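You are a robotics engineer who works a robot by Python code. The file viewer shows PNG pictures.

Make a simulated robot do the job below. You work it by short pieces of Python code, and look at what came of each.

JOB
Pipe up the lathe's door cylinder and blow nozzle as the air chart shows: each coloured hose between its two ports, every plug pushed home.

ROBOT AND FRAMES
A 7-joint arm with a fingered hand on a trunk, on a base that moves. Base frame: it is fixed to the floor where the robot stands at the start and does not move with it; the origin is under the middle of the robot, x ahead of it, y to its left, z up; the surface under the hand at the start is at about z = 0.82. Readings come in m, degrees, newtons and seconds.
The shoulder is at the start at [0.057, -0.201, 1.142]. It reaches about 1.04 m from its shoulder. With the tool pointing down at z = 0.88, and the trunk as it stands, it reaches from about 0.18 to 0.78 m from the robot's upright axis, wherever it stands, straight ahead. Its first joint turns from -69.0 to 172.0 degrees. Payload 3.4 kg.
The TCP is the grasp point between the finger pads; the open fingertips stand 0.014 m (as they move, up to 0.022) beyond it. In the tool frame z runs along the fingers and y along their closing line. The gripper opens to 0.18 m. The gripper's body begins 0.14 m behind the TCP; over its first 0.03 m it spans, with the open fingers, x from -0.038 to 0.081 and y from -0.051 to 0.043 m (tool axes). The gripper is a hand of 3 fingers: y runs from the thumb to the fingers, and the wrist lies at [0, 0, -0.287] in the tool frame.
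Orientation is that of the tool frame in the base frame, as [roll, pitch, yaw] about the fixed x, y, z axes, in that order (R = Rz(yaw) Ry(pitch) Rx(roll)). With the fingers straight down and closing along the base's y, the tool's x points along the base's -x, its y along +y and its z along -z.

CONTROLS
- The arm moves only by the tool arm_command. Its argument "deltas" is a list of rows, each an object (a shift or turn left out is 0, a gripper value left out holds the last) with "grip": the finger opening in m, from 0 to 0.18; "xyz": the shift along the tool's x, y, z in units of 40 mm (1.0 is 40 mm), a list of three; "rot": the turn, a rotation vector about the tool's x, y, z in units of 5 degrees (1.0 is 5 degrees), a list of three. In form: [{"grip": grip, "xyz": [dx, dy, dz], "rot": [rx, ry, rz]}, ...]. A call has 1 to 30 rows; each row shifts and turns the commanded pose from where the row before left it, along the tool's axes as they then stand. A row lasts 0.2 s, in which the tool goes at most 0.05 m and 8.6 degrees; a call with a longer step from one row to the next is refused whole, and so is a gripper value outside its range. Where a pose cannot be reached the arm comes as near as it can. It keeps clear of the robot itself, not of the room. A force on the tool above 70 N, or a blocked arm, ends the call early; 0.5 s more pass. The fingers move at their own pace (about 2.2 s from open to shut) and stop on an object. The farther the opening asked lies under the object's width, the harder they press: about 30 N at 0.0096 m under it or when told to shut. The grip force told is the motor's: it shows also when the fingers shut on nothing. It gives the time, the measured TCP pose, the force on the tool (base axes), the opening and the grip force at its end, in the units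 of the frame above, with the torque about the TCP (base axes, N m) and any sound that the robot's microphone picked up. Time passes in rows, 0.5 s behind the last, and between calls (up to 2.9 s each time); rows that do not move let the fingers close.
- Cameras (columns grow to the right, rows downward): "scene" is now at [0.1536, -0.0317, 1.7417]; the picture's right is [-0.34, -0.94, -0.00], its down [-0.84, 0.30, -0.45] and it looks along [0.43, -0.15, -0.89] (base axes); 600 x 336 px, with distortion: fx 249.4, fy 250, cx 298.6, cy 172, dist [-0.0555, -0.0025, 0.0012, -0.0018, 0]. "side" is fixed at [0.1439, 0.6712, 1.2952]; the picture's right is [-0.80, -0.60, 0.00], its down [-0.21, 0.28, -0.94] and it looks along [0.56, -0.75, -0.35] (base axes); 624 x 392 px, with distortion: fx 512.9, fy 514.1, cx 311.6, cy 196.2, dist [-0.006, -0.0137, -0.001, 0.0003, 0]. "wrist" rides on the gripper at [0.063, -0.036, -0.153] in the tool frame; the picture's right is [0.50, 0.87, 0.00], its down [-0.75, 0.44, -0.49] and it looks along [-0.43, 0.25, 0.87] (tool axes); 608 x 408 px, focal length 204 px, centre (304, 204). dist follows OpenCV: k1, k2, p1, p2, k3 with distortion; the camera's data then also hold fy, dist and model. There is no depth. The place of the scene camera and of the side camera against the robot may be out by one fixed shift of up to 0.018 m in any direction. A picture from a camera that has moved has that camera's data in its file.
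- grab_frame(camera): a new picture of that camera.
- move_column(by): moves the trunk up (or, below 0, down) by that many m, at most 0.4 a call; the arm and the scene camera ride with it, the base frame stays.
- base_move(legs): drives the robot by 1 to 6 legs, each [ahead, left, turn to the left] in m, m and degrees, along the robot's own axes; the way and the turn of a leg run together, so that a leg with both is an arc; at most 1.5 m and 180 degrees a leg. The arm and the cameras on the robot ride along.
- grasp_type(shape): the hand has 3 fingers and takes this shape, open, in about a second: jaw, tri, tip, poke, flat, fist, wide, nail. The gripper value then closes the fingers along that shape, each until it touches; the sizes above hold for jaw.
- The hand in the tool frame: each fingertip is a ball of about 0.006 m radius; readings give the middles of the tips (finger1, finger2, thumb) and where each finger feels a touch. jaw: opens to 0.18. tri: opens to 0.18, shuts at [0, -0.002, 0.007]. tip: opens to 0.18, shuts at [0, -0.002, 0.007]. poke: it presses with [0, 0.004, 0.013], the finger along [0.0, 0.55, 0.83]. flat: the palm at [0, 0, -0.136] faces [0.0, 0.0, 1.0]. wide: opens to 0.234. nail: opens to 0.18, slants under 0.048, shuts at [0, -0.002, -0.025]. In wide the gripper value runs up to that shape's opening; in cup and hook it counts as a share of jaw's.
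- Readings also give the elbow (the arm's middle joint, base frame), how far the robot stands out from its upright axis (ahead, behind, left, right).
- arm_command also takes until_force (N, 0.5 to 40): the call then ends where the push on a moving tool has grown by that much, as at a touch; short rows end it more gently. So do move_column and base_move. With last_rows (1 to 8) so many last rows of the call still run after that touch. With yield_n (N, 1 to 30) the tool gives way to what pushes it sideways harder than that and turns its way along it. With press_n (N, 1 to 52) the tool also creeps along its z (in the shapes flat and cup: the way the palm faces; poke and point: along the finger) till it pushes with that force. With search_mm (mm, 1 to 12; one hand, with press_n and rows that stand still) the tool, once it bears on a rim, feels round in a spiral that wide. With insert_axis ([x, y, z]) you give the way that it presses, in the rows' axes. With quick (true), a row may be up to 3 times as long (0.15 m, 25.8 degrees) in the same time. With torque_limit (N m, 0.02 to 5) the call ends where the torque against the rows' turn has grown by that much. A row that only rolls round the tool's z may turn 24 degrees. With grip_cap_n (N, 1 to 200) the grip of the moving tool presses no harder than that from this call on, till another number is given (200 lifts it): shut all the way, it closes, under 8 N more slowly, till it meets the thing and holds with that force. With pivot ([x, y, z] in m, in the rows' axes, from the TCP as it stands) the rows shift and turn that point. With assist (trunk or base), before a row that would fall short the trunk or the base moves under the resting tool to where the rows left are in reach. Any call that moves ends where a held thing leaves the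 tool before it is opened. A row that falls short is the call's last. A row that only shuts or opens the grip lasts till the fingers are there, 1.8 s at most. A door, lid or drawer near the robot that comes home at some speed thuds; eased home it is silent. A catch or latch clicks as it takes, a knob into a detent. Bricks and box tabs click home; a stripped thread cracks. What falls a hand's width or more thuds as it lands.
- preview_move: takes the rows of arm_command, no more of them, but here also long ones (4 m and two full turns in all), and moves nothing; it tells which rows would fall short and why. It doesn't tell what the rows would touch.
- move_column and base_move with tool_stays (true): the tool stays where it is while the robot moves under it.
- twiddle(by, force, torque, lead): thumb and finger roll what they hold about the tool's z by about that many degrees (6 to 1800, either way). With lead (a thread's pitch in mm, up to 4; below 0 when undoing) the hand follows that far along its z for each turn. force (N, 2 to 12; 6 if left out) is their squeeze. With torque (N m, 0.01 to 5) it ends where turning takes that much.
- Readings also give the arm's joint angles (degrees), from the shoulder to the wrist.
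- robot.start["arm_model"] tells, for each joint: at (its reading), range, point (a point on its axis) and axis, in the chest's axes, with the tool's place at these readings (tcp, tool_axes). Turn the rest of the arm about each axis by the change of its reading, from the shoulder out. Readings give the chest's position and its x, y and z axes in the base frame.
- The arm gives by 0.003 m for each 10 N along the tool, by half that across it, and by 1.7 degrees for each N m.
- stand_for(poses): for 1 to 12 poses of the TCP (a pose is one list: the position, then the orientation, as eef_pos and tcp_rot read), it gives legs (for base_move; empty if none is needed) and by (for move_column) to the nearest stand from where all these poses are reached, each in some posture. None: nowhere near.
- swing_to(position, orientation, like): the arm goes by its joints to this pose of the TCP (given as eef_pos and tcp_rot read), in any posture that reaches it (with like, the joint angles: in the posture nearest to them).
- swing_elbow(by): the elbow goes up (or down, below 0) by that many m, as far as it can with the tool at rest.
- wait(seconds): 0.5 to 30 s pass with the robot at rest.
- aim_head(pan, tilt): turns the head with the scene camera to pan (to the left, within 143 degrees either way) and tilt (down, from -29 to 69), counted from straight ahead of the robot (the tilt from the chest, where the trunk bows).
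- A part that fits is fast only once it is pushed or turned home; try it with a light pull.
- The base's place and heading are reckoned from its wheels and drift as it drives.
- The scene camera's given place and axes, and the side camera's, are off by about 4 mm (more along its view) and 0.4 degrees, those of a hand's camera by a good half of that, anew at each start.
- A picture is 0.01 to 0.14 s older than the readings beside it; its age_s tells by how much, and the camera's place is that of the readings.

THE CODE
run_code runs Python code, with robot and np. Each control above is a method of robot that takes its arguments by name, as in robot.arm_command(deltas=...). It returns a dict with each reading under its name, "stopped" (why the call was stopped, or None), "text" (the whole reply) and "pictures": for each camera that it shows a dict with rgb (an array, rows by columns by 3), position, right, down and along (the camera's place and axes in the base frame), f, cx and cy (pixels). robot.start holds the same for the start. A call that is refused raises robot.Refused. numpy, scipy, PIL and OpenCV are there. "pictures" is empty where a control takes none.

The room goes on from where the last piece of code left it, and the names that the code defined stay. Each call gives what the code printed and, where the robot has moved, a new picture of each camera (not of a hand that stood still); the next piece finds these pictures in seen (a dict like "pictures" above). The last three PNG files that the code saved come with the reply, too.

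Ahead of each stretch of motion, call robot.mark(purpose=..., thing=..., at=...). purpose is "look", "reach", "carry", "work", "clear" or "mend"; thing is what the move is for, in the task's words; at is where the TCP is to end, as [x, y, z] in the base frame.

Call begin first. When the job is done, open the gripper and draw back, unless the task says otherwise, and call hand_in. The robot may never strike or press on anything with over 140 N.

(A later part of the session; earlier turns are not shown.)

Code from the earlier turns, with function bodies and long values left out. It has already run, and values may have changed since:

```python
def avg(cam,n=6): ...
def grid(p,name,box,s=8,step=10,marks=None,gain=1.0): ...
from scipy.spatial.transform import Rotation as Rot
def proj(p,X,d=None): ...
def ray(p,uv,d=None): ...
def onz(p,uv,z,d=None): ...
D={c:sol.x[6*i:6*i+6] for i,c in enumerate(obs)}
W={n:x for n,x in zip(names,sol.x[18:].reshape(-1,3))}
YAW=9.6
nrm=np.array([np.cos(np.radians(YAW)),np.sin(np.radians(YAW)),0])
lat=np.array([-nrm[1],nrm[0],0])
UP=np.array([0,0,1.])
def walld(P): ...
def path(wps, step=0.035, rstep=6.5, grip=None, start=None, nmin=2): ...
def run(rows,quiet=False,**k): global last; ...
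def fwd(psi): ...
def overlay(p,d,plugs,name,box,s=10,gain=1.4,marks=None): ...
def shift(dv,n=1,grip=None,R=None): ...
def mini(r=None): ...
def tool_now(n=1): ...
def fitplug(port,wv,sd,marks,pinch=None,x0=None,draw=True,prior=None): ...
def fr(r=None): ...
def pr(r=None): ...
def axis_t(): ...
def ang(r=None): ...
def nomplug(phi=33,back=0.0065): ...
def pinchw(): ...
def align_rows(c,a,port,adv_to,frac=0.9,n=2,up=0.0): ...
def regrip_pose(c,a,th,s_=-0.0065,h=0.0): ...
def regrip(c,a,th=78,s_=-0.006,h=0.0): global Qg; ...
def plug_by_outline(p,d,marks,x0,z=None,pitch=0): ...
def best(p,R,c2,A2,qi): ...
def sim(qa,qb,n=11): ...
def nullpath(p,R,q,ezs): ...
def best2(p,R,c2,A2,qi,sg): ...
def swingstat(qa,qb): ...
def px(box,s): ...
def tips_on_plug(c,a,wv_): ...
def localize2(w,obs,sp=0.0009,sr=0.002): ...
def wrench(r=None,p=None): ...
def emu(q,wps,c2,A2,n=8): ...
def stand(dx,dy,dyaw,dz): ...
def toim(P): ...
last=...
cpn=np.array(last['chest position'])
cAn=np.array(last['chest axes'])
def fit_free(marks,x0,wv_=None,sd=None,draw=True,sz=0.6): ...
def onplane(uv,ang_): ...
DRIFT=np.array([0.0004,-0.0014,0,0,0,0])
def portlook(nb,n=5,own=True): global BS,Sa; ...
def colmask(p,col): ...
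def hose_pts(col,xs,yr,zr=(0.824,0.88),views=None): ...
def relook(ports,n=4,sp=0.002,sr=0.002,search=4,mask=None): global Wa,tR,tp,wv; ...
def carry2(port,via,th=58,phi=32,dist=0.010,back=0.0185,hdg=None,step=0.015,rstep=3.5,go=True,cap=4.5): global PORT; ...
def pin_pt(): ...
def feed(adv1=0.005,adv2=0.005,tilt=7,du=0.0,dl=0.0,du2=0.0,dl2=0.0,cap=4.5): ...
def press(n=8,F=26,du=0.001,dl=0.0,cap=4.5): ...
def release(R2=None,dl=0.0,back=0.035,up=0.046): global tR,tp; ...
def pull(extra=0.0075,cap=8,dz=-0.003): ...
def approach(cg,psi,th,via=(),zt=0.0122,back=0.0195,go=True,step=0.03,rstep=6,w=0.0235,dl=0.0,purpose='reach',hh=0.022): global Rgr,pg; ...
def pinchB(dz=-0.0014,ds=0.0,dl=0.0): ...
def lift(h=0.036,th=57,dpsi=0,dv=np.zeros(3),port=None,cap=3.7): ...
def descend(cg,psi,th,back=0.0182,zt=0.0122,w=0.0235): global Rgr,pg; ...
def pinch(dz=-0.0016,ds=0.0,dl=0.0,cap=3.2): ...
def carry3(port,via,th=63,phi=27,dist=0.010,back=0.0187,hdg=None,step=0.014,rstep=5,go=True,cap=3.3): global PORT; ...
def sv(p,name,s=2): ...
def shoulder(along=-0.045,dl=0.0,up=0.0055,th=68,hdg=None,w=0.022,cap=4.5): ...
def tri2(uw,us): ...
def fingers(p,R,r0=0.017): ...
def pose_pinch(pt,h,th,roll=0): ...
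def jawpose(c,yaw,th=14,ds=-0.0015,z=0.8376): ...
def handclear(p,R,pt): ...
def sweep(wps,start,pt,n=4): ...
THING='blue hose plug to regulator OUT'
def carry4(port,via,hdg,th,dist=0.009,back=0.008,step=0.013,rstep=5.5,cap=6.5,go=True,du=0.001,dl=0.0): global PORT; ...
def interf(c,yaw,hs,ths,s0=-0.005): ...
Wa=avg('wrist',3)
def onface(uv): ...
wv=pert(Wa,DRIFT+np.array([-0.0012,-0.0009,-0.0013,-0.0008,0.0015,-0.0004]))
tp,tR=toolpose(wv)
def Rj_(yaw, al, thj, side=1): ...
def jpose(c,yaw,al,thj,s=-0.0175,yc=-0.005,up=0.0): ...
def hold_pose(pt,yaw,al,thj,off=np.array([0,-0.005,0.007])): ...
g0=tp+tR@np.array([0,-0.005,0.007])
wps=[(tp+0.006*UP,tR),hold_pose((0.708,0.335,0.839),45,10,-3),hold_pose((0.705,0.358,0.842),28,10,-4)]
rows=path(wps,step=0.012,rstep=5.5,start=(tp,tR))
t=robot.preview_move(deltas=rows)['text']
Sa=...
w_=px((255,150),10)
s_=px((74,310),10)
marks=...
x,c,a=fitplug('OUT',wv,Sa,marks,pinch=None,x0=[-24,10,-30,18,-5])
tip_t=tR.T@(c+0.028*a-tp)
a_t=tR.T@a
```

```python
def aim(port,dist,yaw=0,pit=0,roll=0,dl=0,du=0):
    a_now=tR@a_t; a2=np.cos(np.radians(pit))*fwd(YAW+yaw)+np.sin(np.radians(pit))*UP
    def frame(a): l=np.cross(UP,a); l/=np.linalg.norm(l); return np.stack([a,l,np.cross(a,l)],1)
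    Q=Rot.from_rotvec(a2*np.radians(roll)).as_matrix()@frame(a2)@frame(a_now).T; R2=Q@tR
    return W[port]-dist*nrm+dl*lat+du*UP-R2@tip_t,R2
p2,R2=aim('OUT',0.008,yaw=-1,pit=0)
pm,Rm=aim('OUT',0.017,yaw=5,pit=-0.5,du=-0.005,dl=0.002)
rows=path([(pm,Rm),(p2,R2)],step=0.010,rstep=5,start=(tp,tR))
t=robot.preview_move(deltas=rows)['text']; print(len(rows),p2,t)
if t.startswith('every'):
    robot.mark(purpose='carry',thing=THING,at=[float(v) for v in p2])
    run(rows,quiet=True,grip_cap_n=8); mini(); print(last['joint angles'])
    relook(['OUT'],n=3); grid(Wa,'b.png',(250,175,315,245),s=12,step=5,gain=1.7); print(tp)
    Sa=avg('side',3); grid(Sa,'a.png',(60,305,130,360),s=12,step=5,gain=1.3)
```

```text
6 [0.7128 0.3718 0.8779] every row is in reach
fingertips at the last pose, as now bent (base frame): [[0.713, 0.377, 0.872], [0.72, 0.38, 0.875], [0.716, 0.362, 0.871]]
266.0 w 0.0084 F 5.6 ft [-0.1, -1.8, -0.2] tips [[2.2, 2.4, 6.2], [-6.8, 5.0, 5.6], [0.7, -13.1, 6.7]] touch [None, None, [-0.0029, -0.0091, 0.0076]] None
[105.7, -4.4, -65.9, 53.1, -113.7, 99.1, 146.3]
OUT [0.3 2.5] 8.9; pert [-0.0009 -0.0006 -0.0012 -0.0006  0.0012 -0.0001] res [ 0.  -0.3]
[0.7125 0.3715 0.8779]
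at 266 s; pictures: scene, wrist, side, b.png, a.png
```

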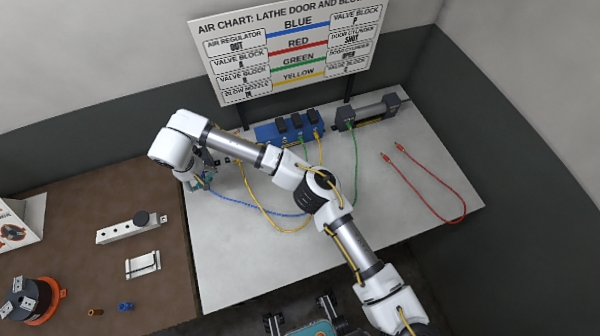

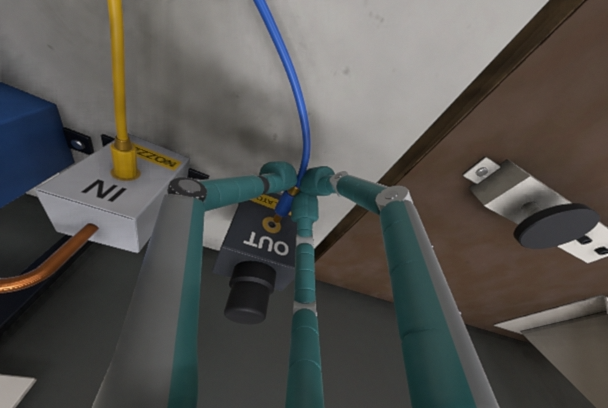

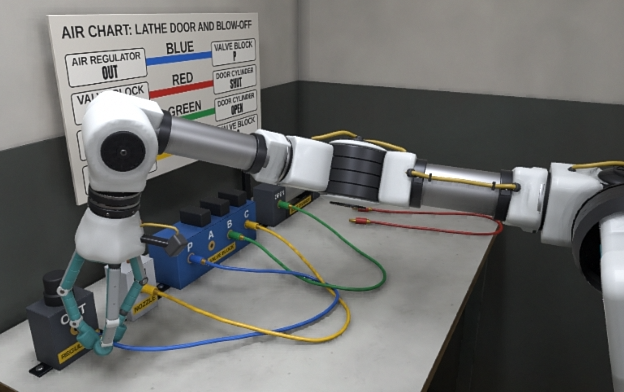

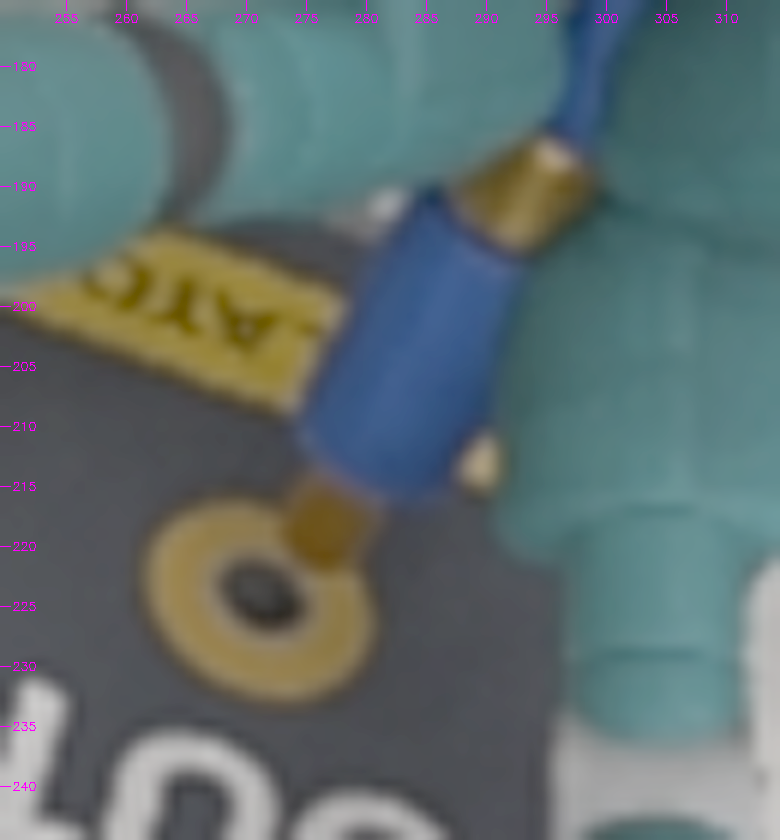

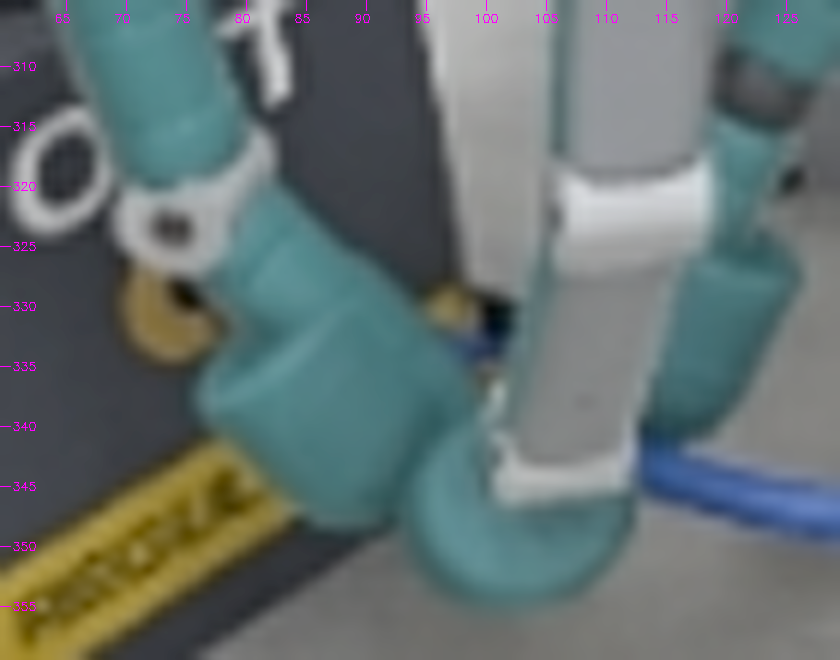

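```python
w_=px((250,175),12); s_=px((60,305),12)
pt_t=tip_t-0.050*a_t
marks=[('w','pin',w_(283,530),0.4),('w','pin',w_(325,571),0.4),('w','pin',w_(368,537),0.4),('w','pin',w_(293,487),0.5),('w','body',w_(295,420),0.4),('w','body',w_(375,250),0.5),('w','body',w_(452,465),0.4),('w','body',w_(400,503),0.4),('w','body',w_(480,420),0.5),
('w','fer',w_(562,222),0.6),('w','fer',w_(508,252),0.5),('w','fer',w_(462,215),0.5),
('s','body',s_(470,332),0.7)]
x,c,a=fitplug('OUT',wv,Sa,marks,pinch=tp+tR@pt_t,x0=[-8,0,0,0,0])
tip2=tR.T@(c+0.028*a-tp); print('tip in tool',(tip2*1000).round(1),'axis',(tR.T@a).round(3))
grid(Wa,'c.png',(255,195,300,240),s=18,step=5,gain=1.7,marks=proj(wv,[W['OUT']-k*0.004*nrm for k in range(7)],D['wrist']))
```

```text
tip along,left,up [mm], yaw,pitch [-7.8  1.6 -0.1  1.8  0.9] +- [0.6 0.3 0.8 0.5 0.8] res [ 0.1  0.1 -0.8  0.   0.9  0.9 -0.3 -1.5 -1.8  1.2 -1.4 -1.4  0.4 -1.3 -0.7 -0.2  0.8  1.1]
pinch along plug -22.5
tip in tool [-50.6  -2.5  19.3] axis [-0.975  0.075  0.207]
at 266 s; pictures: a.png, b.png, c.png
```

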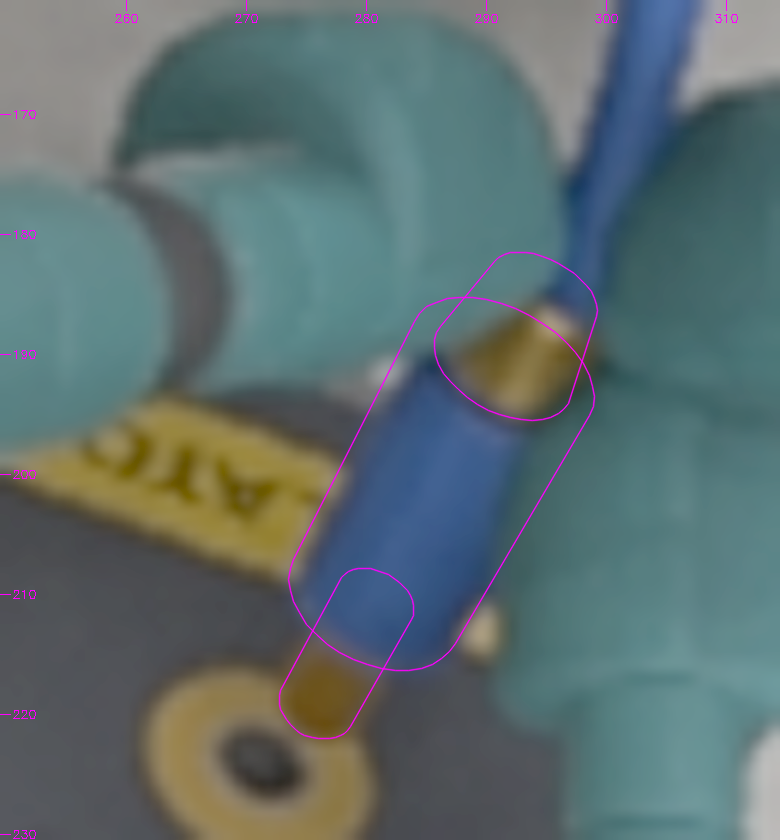

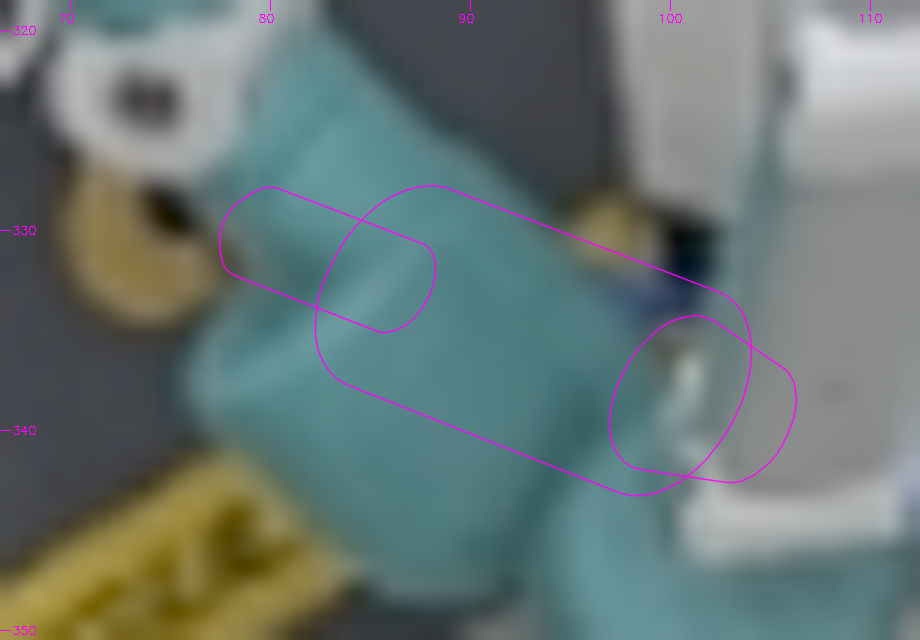

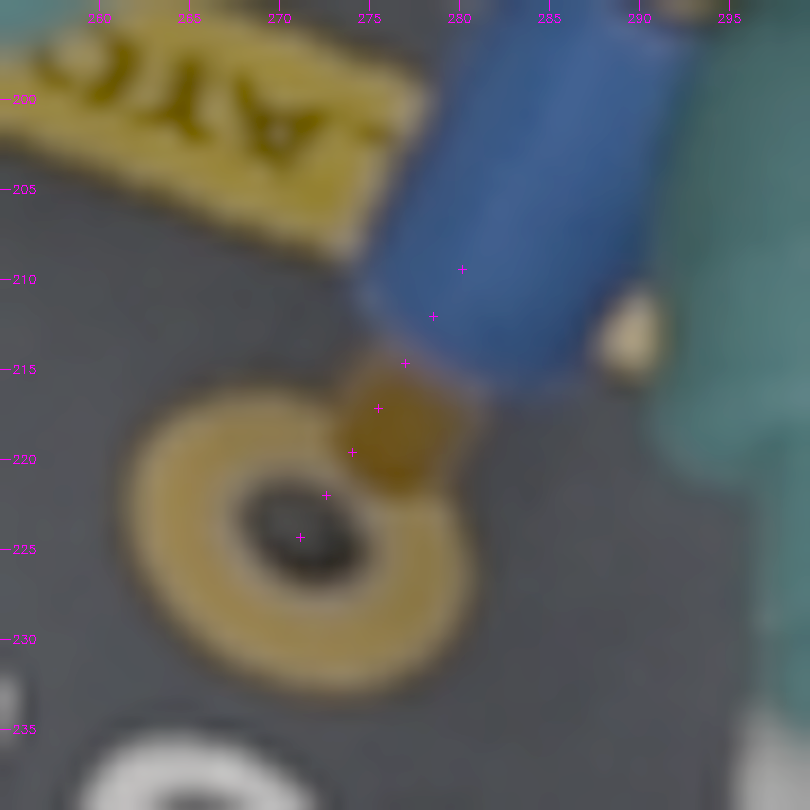

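```python
robot.mark(purpose='work',thing='push home: '+THING,at=[float(v) for v in tp+0.023*nrm])
rows=shift(0.005*nrm-0.0018*lat+0.0002*UP,2)+shift(0.0125*nrm+0.0005*lat,5)+[{}]
run(rows,quiet=True,grip_cap_n=10,until_force=6); mini(); print(fr(),pr(),wrench())
relook([],n=3); grid(Wa,'b.png',(255,170,320,240),s=12,step=5,gain=1.7); print(tp)
Sa=avg('side',3); grid(Sa,'a.png',(55,305,125,360),s=12,step=5,gain=1.3)
```

```text
267.9 w 0.0074 F 10.1 ft [-2.7, -2.2, -0.9] tips [[2.2, 2.4, 6.2], [-5.8, 3.8, 5.9], [0.7, -13.1, 6.7]] touch [None, None, [-0.002, -0.0093, 0.0084]] None
[-3.  -1.7 -0.9] [-44.9   6.7   7.9] (array([-3. , -1.7, -0.9]), array([  9., -54.,  98.]))
[0.728  0.3746 0.8795]
at 268 s; pictures: scene, wrist, side, b.png, a.png
```

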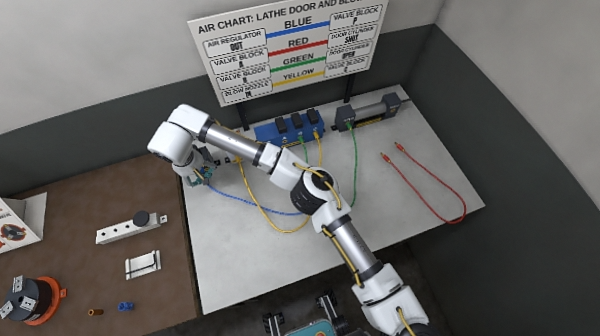

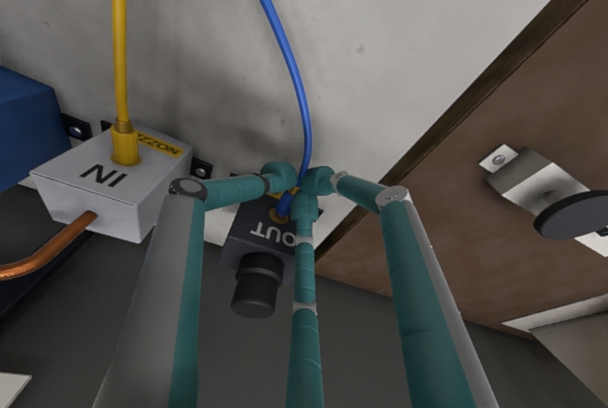

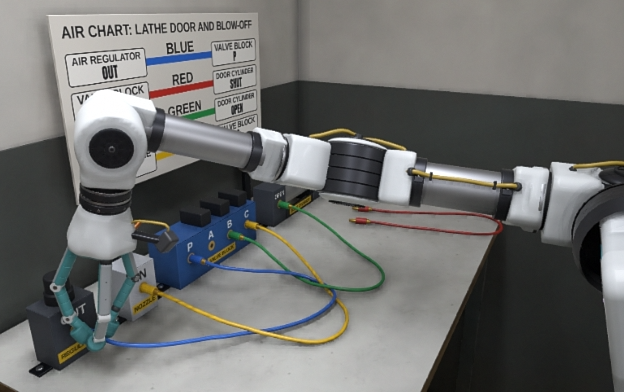

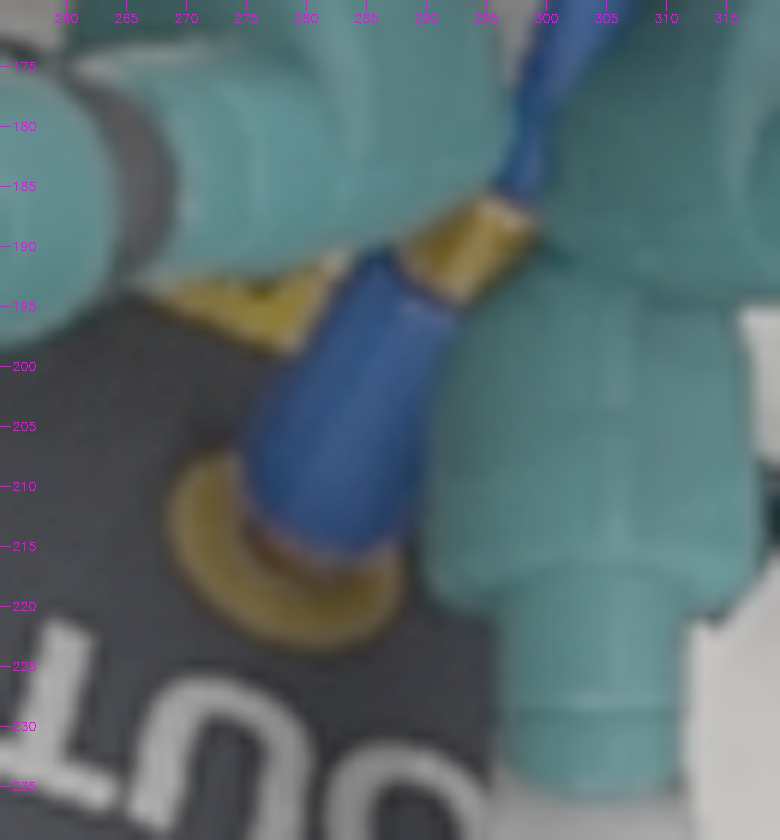

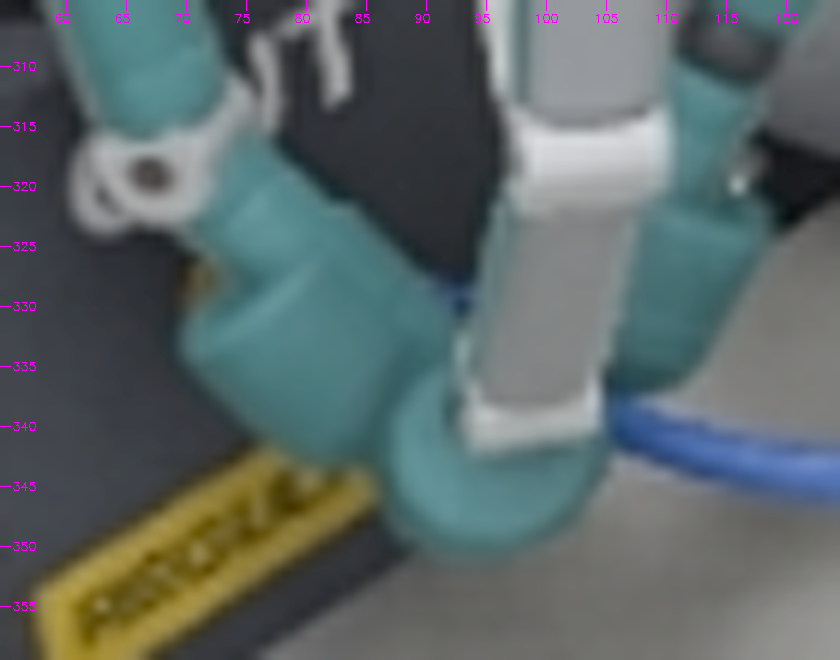

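```python
rows=[{}]+shift(0.016*nrm,5)+[{},{}]
run(rows,quiet=True,grip_cap_n=22,until_force=23); mini(); print([l for l in last['text'].split('\n') if l.startswith('heard')],fr(),pr(),wrench())
relook([],n=3); grid(Wa,'b.png',(260,165,325,235),s=12,step=5,gain=1.7); print(tp)
Sa=avg('side',3); grid(Sa,'a.png',(50,300,120,355),s=12,step=5,gain=1.3)
```

```text
269.6 w 0.0075 F 21.9 ft [-19.6, -5.3, -1.1] tips [[2.2, 2.4, 6.2], [-3.0, 3.2, 4.4], [-0.3, -12.2, 7.6]] touch [None, None, [-0.0012, -0.0091, 0.0074]] None
['heard: snap'] [-19.6  -2.   -1. ] [-36.1   8.3   8.3] (array([-20.2,  -2. ,  -1.1]), array([-17., -50., 210.]))
[0.7368 0.3772 0.8794]
at 270 s; pictures: scene, wrist, side, b.png, a.png
```

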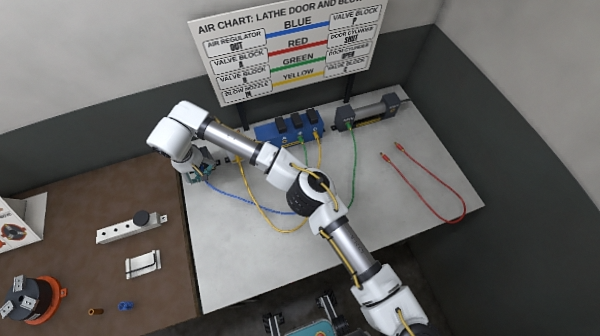

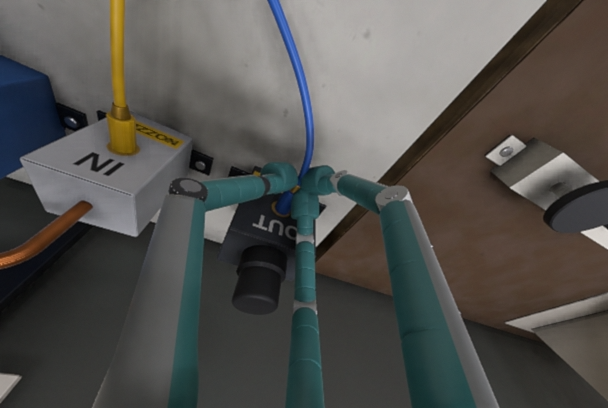

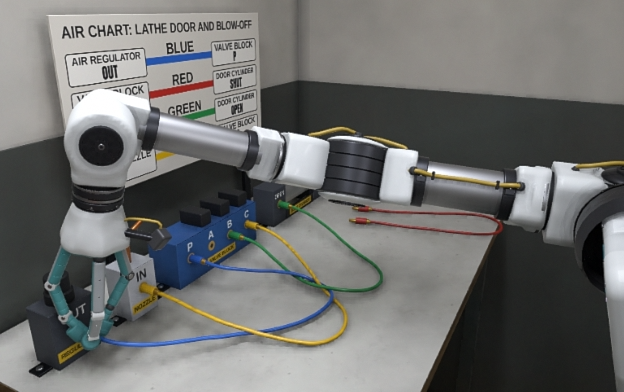

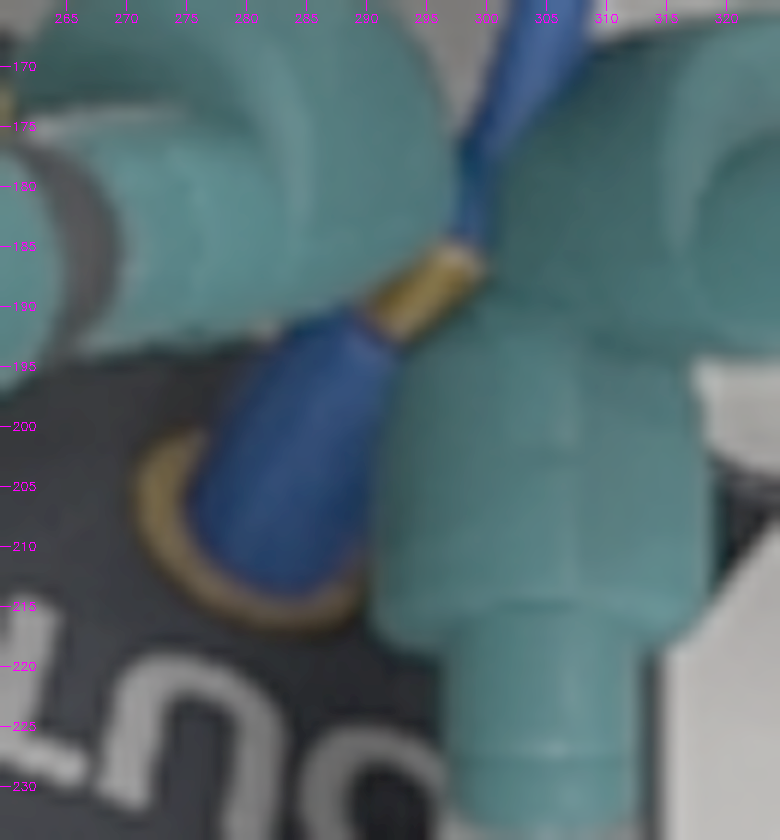

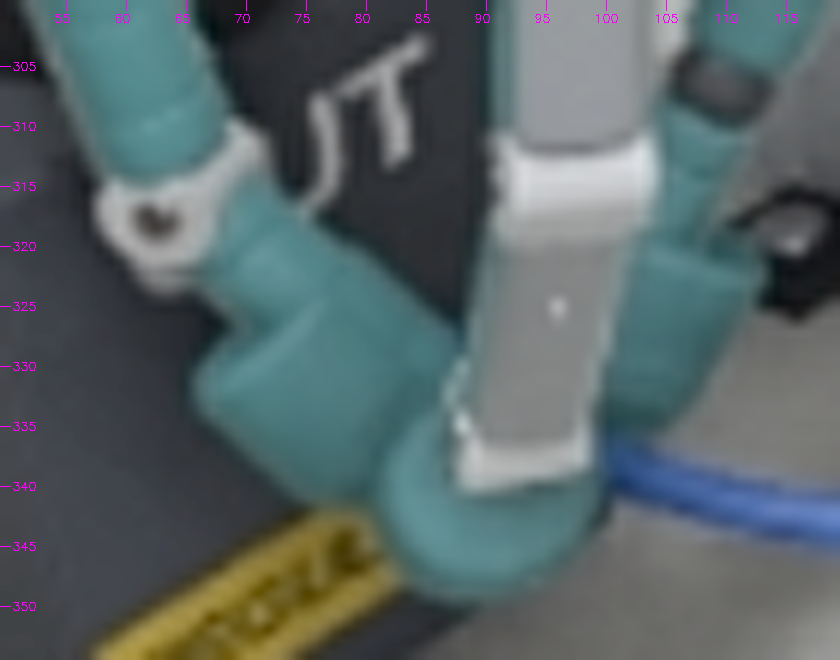

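```python
robot.mark(purpose='work',thing='light pull to check: '+THING,at=[float(v) for v in tp-0.004*nrm])
run(shift(-0.009*nrm-0.001*lat,2)+shift(-0.0035*nrm,2)+[{},{}],quiet=True,grip_cap_n=15); mini(); print(fr(),pr())
relook([],n=3); grid(Wa,'b.png',(260,165,325,235),s=12,step=5,gain=1.7); print(tp)
Sa=avg('side',5); grid(Sa,'a.png',(340,195,400,235),s=16,step=5,gain=1.2)
Ca=avg('scene',5); grid(Ca,'c.png',(370,130,490,240),s=8,step=10,gain=1.2)
```

```text
270.9 w 0.0073 F 15.3 ft [2.1, 1.5, 0.3] tips [[2.2, 2.4, 6.2], [-4.8, 3.3, 4.6], [-0.3, -12.2, 7.6]] touch [None, None, [-0.0033, -0.008, 0.0079]] None
[1.5 1.1 0.3] [-38.4   5.4   7.3]
[0.7357 0.374  0.8791]
at 271 s; pictures: scene, wrist, side, b.png, a.png, c.png
```

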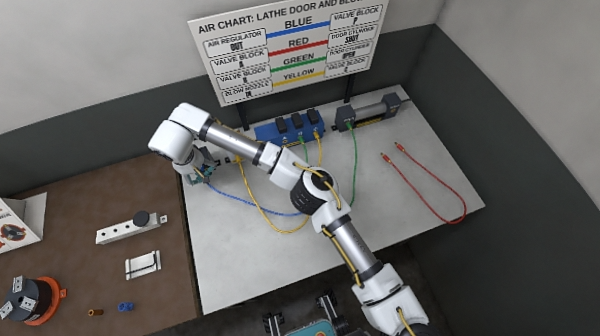

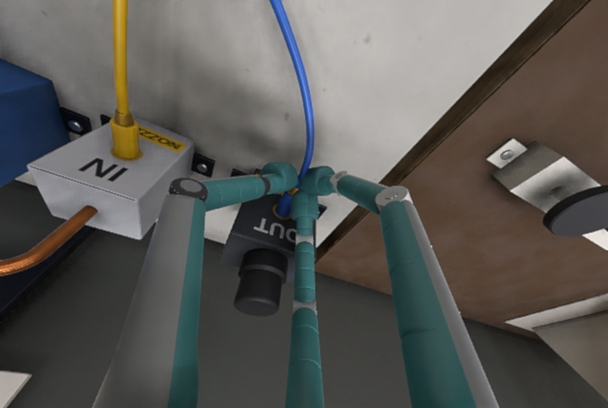

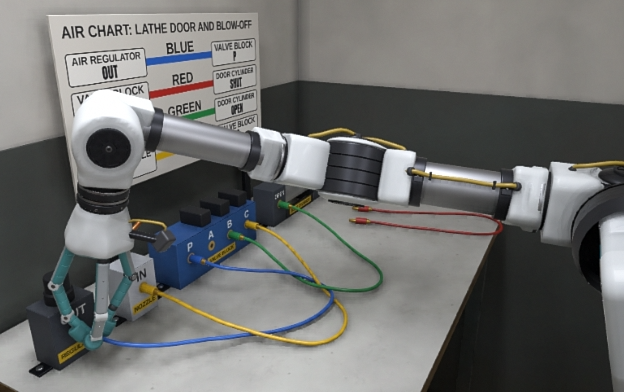

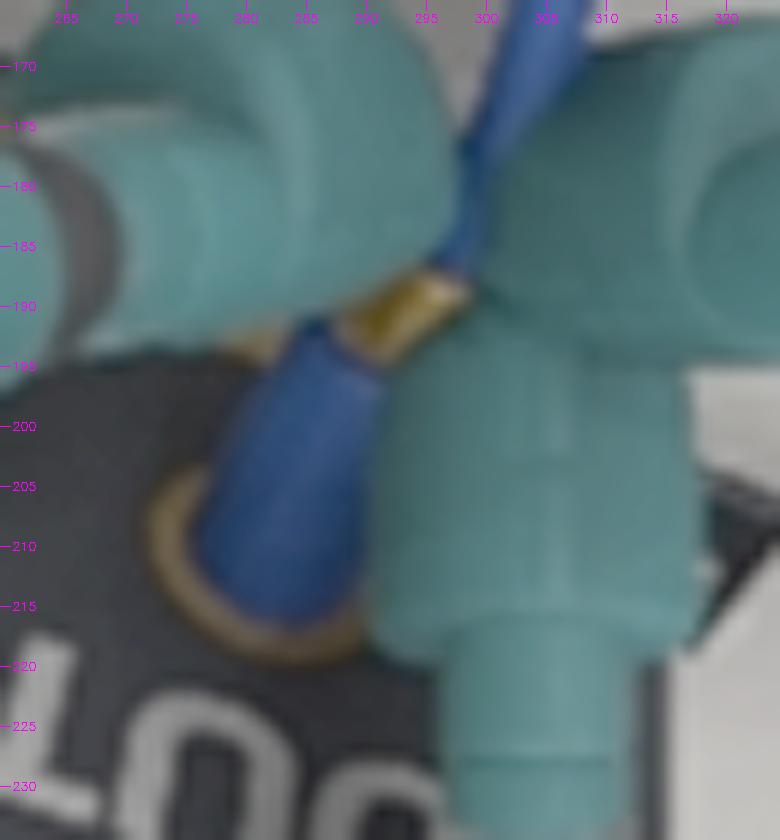

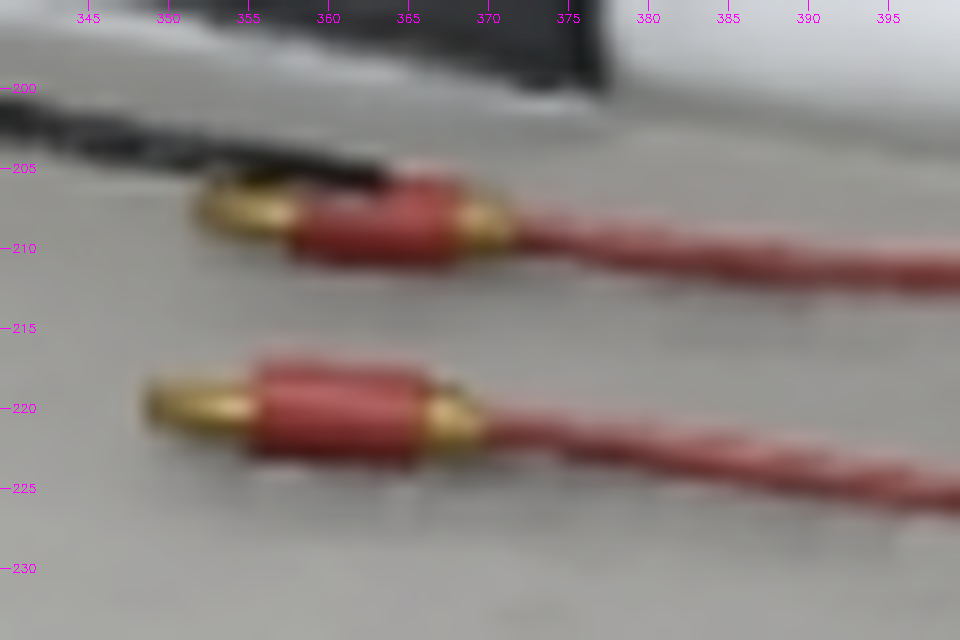

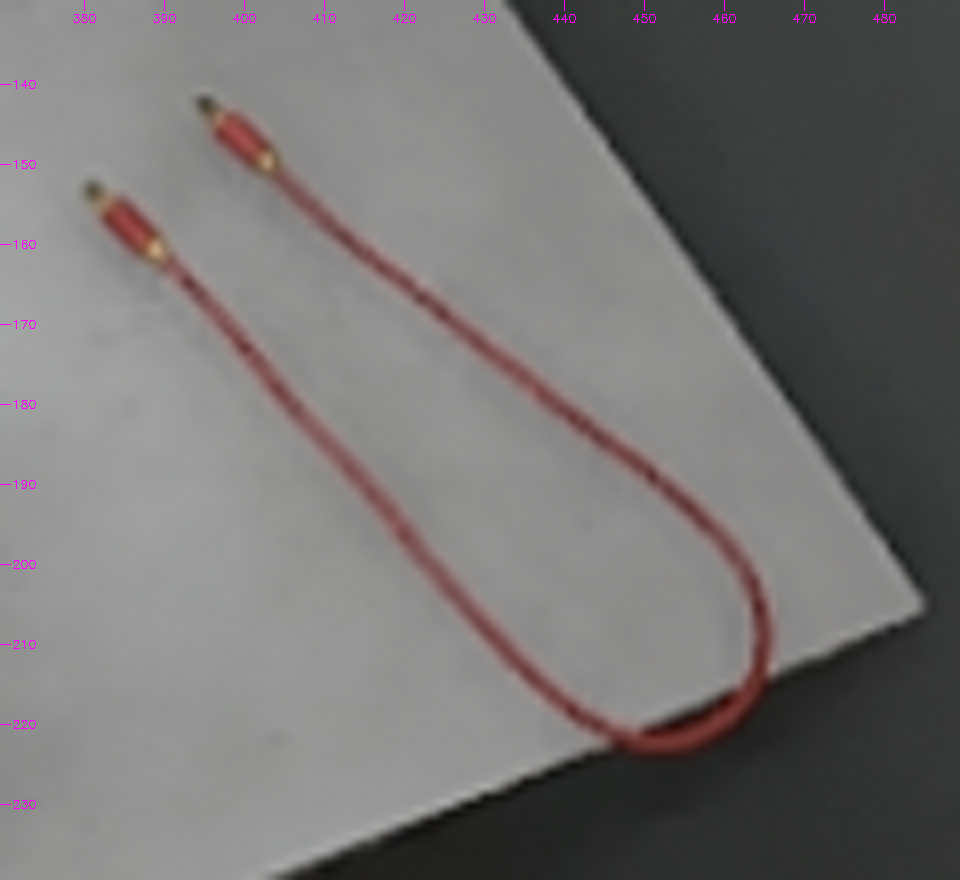

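```python
run(shift(-0.004*nrm,2)+[{},{}],quiet=True,grip_cap_n=15); mini(); print(fr(),pr())
relook([],n=3); grid(Wa,'b.png',(260,165,325,235),s=12,step=5,gain=1.7); print(tp)
s_=px((340,195),16); c_=px((370,130),8)
def tri_sc(us,uc):
    c1,v1=ray(Ca,uc,D['scene']); c2,v2=ray(Sa,us,D['side']); t=np.linalg.lstsq(np.stack([v1,-v2],1),c2-c1,rcond=None)[0]
    a_,b_=c1+t[0]*v1,c2+t[1]*v2; return ((a_+b_)/2).round(4),round(np.linalg.norm(a_-b_),4),onz(Sa,us,0.8285,D['side']).round(4),onz(Ca,uc,0.8285,D['scene']).round(4)
print('r1',tri_sc(s_(340,412),c_(128,221)),'\n tip',tri_sc(s_(150,402),c_(92,190)),'\n fer',tri_sc(s_(455,416),c_(158,252)))
print('r2',tri_sc(s_(375,222),c_(238,134)),'\n tip',tri_sc(s_(198,211),c_(203,104)),'\n fer',tri_sc(s_(485,224),c_(268,162)))
print({k:v.round(4).tolist() for k,v in W.items()})
```

```text
271.8 w 0.0072 F 15.2 ft [7.9, 3.2, -0.6] tips [[2.2, 2.4, 6.2], [-4.8, 3.3, 4.6], [-0.3, -12.2, 7.6]] touch None None
[7.8 1.1 0.5] [-40.2   5.6   7.7]
[0.7338 0.3728 0.8778]
r1 (array([ 0.7173, -0.2999,  0.8279]), np.float64(0.003), array([ 0.7148, -0.2984,  0.8285]), array([ 0.7185, -0.2991,  0.8285])) 
 tip (array([ 0.7401, -0.2881,  0.8265]), np.float64(0.0025), array([ 0.7391, -0.2842,  0.8285]), array([ 0.7378, -0.2875,  0.8285])) 
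 fer (array([ 0.7003, -0.3077,  0.8285]), np.float64(0.0006), array([ 0.7006, -0.3077,  0.8285]), array([ 0.7   , -0.3078,  0.8285]))
r2 (array([ 0.755 , -0.3703,  0.8274]), np.float64(0.0039), array([ 0.7511, -0.3675,  0.8285]), array([ 0.7564, -0.3691,  0.8285])) 
 tip (array([ 0.7778, -0.3591,  0.8262]), np.float64(0.0013), array([ 0.7756, -0.3542,  0.8285]), array([ 0.7758, -0.358 ,  0.8285])) 
 fer (array([ 0.7383, -0.3785,  0.8281]), np.float64(0.0012), array([ 0.7371, -0.3775,  0.8285]), array([ 0.7387, -0.3781,  0.8285]))
{'OUT': [0.7739, 0.3759, 0.87], 'IN': [0.7953, 0.2478, 0.8699], 'P': [0.8152, 0.1298, 0.87], 'A': [0.825, 0.0707, 0.87], 'B': [0.8349, 0.0116, 0.87], 'C': [0.8448, -0.0476, 0.8699], 'OPEN': [0.8671, -0.181, 0.87], 'SHUT': [0.9004, -0.3792, 0.87], 'g1': [0.8043, -0.082, 0.8288], 'g1t': [0.8269, -0.0995, 0.829], 'g2': [0.7652, -0.1513, 0.8288], 'g2t': [0.7855, -0.1704, 0.8292], 'r1': [0.7144, -0.2966, 0.8289], 'r1t': [0.7387, -0.2893, 0.828], 'r2': [0.7517, -0.3666, 0.8291], 'r2t': [0.7759, -0.3598, 0.8287], 'b1': [0.7251, 0.1963, 0.8288], 'b1t': [0.744, 0.2108, 0.8293], 'b2': [0.6611, 0.2618, 0.8289], 'b2t': [0.6812, 0.2756, 0.8287], 'y1': [0.6856, 0.0711, 0.8294], 'y1t': [0.7107, 0.0713, 0.826], 'y2': [0.6429, 0.1579, 0.8291], 'y2t': [0.6687, 0.1614, 0.828]}
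at 272 s; pictures: scene, wrist, side, b.png
```

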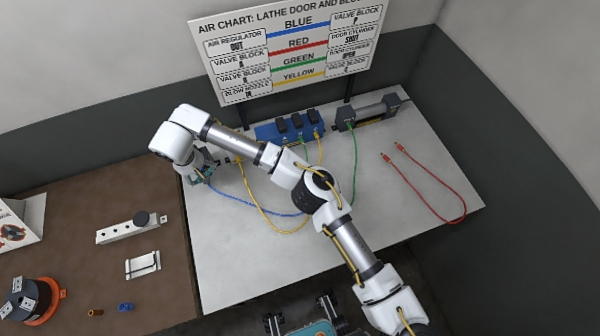

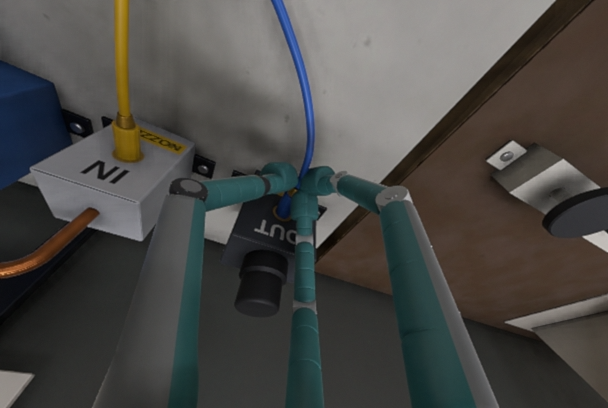

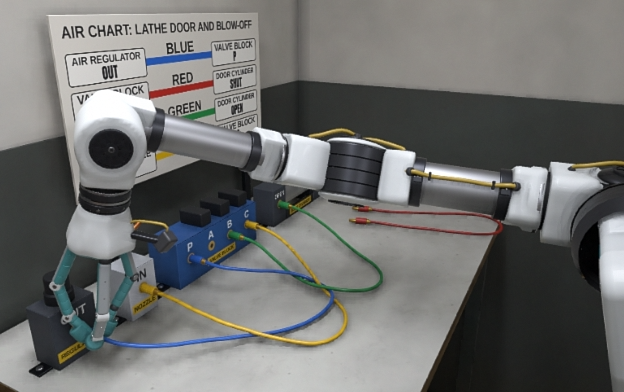

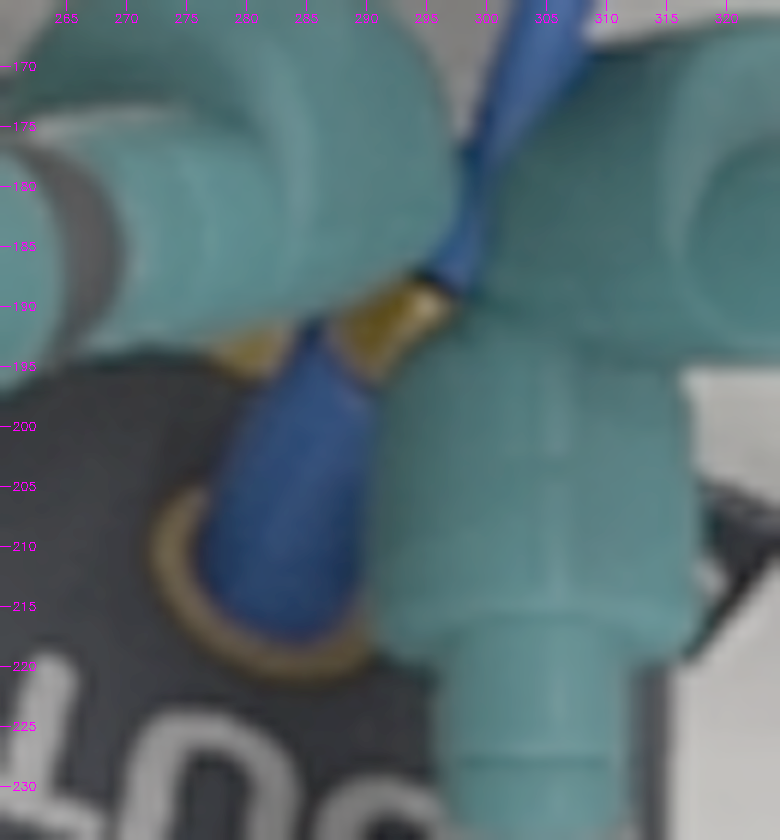

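```python
cr2=np.array([0.753,-0.3685,0.8283]); yr2=27.; cr1=np.array([0.7155,-0.2985,0.8283]); yr1=28.
def portpose(port,dist,thj=-3,al=12.5):
    R=Rj_(YAW,al,thj,1); return W[port]-dist*nrm-R@np.array([-0.0503,-0.0035,0.0192]),R
pj,Rj=jpose(cr2,yr2,10,-3,s=-0.018); pj[2]=0.8384
pk,Rk=jpose(cr1,yr1,10,-3,s=-0.018); pk[2]=0.8384
for thj in (-3,12):
    seq=[('up',(tp-0.03*nrm+0.06*UP,tR)),('mid',(np.array([0.69,0.0,0.95]),Rj_(18,11,-3))),('r2h',(pj+0.04*UP,Rj)),('r2',(pj,Rj)),('SHUT',portpose('SHUT',0.008,thj)),('home',portpose('SHUT',-0.02,thj)),('r1h',(pk+0.04*UP,Rk)),('r1',(pk,Rk)),('mid',(np.array([0.73,-0.1,0.93]),Rj_(35,12,-3))),('A',portpose('A',0.008)),('home',portpose('A',-0.02))]
    o=emu(np.array(last['joint angles']),[s[1] for s in seq],cpn,cAn,n=6)
    for i,s in enumerate(seq):
        k=o[6*i+5]; print(thj,s[0],k[0].round(),np.round(k[1],4),'elbow',k[2][3].round(2),'wall %.3f'%min(walld(j[2][3]) for j in o[6*i:6*i+6]))
print(last['chest position'],cpn)
```

```text
-3 up [ 111.   -5.  -64.   51. -112.  103.  145.] 0.0 elbow [0.53 0.02 1.09] wall 0.606
-3 mid [101.  45. -54.  92. -97. 113. 125.] 0.0 elbow [ 0.5  -0.3   1.04] wall 0.292
-3 r2h [ 92.  74. -52.  66. -97. 104.  63.] 0.0001 elbow [ 0.36 -0.43  1.03] wall 0.180
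-3 r2 [ 87.  75. -53.  68. -94.  98.  64.] 0.0 elbow [ 0.35 -0.44  1.02] wall 0.177
-3 SHUT [ 102.   59.  -55.   41. -109.   98.   69.] 0.0001 elbow [ 0.44 -0.37  1.05] wall 0.183
-3 home [ 106.   53.  -56.   30. -112.   97.   65.] 0.0 elbow [ 0.47 -0.34  1.06] wall 0.231
-3 r1h [ 90.  77. -53.  82. -91. 102.  76.] 0.0001 elbow [ 0.34 -0.45  1.03] wall 0.173
-3 r1 [ 86.  79. -55.  84. -90.  96.  76.] 0.0 elbow [ 0.33 -0.45  1.03] wall 0.170
-3 mid [ 99.  55. -55.  84. -94. 107.  92.] 0.0 elbow [ 0.46 -0.36  1.04] wall 0.176
-3 A [  99.   36.  -61.   81. -106.  103.  130.] 0.0 elbow [ 0.53 -0.24  1.02] wall 0.254
-3 home [ 100.   33.  -61.   74. -107.  102.  126.] 0.0 elbow [ 0.54 -0.23  1.03] wall 0.346
12 up [ 111.   -5.  -64.   51. -112.  103.  145.] 0.0 elbow [0.53 0.02 1.09] wall 0.606
12 mid [101.  45. -54.  92. -97. 113. 125.] 0.0 elbow [ 0.5  -0.3   1.04] wall 0.292
12 r2h [ 92.  74. -52.  66. -97. 104.  63.] 0.0001 elbow [ 0.36 -0.43  1.03] wall 0.180
12 r2 [ 87.  75. -53.  68. -94.  98.  64.] 0.0 elbow [ 0.35 -0.44  1.02] wall 0.177
12 SHUT [ 100.   61.  -57.   58. -119.   98.   82.] 0.0 elbow [ 0.43 -0.38  1.04] wall 0.182
12 home [ 102.   56.  -57.   50. -121.   96.   79.] 0.0 elbow [ 0.46 -0.36  1.05] wall 0.222
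12 r1h [ 89.  77. -53.  82. -91. 102.  76.] 0.0 elbow [ 0.34 -0.45  1.03] wall 0.173
12 r1 [ 85.  79. -55.  84. -90.  96.  76.] 0.0 elbow [ 0.33 -0.45  1.03] wall 0.170
12 mid [ 99.  55. -55.  84. -94. 107.  92.] 0.0 elbow [ 0.46 -0.36  1.04] wall 0.176
12 A [  99.   36.  -60.   81. -106.  103.  130.] 0.0 elbow [ 0.53 -0.24  1.02] wall 0.255
12 home [ 100.   33.  -61.   74. -108.  102.  126.] 0.0 elbow [ 0.54 -0.22  1.03] wall 0.346
[0.1212, 0.0933, 1.0497] [0.1199 0.089  1.0482]
at 272 s; pictures: none, as the robot has not moved
```

```python
p0,R0=tp.copy(),tR.copy()
r1=shift(0.002*nrm,1,grip=0.021)+[{}]+path([(p0-0.004*nrm+0.014*UP,R0),(p0-0.022*nrm+0.046*UP-0.008*lat,R0)],step=0.02,start=(p0+0.002*nrm,R0))
t=robot.preview_move(deltas=r1)['text']; print(len(r1),t.split('\n')[0]); assert t.startswith('every')
robot.mark(purpose='clear',thing='plug in port OUT',at=[float(v) for v in p0-0.022*nrm+0.046*UP])
run(r1,quiet=True,grip_cap_n=4); mini()
p,R,_=tool_now(); tp,tR=p+DRIFT[:3],R; print(tp)
THING='red hose plug to cylinder SHUT'; PORT='SHUT'
wps=[(np.array([0.705,0.20,0.928]),Rj_(13,14,-4)),(np.array([0.70,-0.05,0.925]),Rj_(19,15,-4)),(np.array([0.715,-0.28,0.905]),Rj_(25,12,-3)),(pj+0.040*UP+0.008*lat,Rj),(pj+0.016*UP,Rj)]
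rows=path(wps[:3]+wps[3:4],step=0.044,rstep=6,start=(tp,tR))+path(wps[4:],step=0.013,start=wps[3]); rows[1]['grip']=0.037
t=robot.preview_move(deltas=rows)['text']; print(len(rows),t,max(np.linalg.norm(r['xyz']) for r in rows)*0.04)
if t.startswith('every'):
    robot.mark(purpose='reach',thing=THING,at=[float(v) for v in pj])
    run(rows,quiet=True,grip_cap_n=4); mini(); print(last['joint angles'],last['elbow'],walld(np.array(last['elbow'])))
    relook(['SHUT'],n=3); Sa=avg('side',3); print(tp,wps[-1][0])
    u=proj(wv,cr2,D['wrist'])[0]; overlay(wv,D['wrist'],[(cr2,fwd(yr2))],'a.png',(250,135,350,225),s=9,gain=1.3); print(u)
    u=proj(Sa,cr2,D['side'])[0]; overlay(Sa,D['side'],[(cr2,fwd(yr2))],'b.png',(335,180,395,230),s=14,gain=1.3); print(u)
    grid(Sa,'c.png',(40,270,260,380),s=5,step=10,gain=1.2)
```

```text
6 every row is in reach
273.8 w 0.0207 F 0.0 ft [-0.7, 0.6, 0.0] tips [[14.9, 9.2, 6.8], [-15.1, 9.3, 7.3], [0.0, -16.9, 7.7]] touch None None
[0.7093 0.3595 0.9245]
21 every row is in reach
fingertips at the last pose, as now bent (base frame): [[0.717, -0.368, 0.843], [0.743, -0.354, 0.848], [0.742, -0.384, 0.843]] 0.04342220349310406
279.3 w 0.0362 F 0.1 ft [0.2, -0.1, -0.9] tips [[22.2, 14.1, 6.7], [-22.2, 13.8, 7.0], [-0.1, -25.1, 7.6]] touch None None
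[94.3, 76.3, -60.6, 69.4, -92.2, 98.3, 65.6] [0.3487, -0.4441, 1.0358] 0.1737959632304163
SHUT unusable; [ 0.7344 -0.371   0.8518] [ 0.7337 -0.3731  0.8544]
[288.9265 185.1301]
[362.4807 208.1707]
at 279 s; pictures: scene, wrist, side, a.png, b.png, c.png
```

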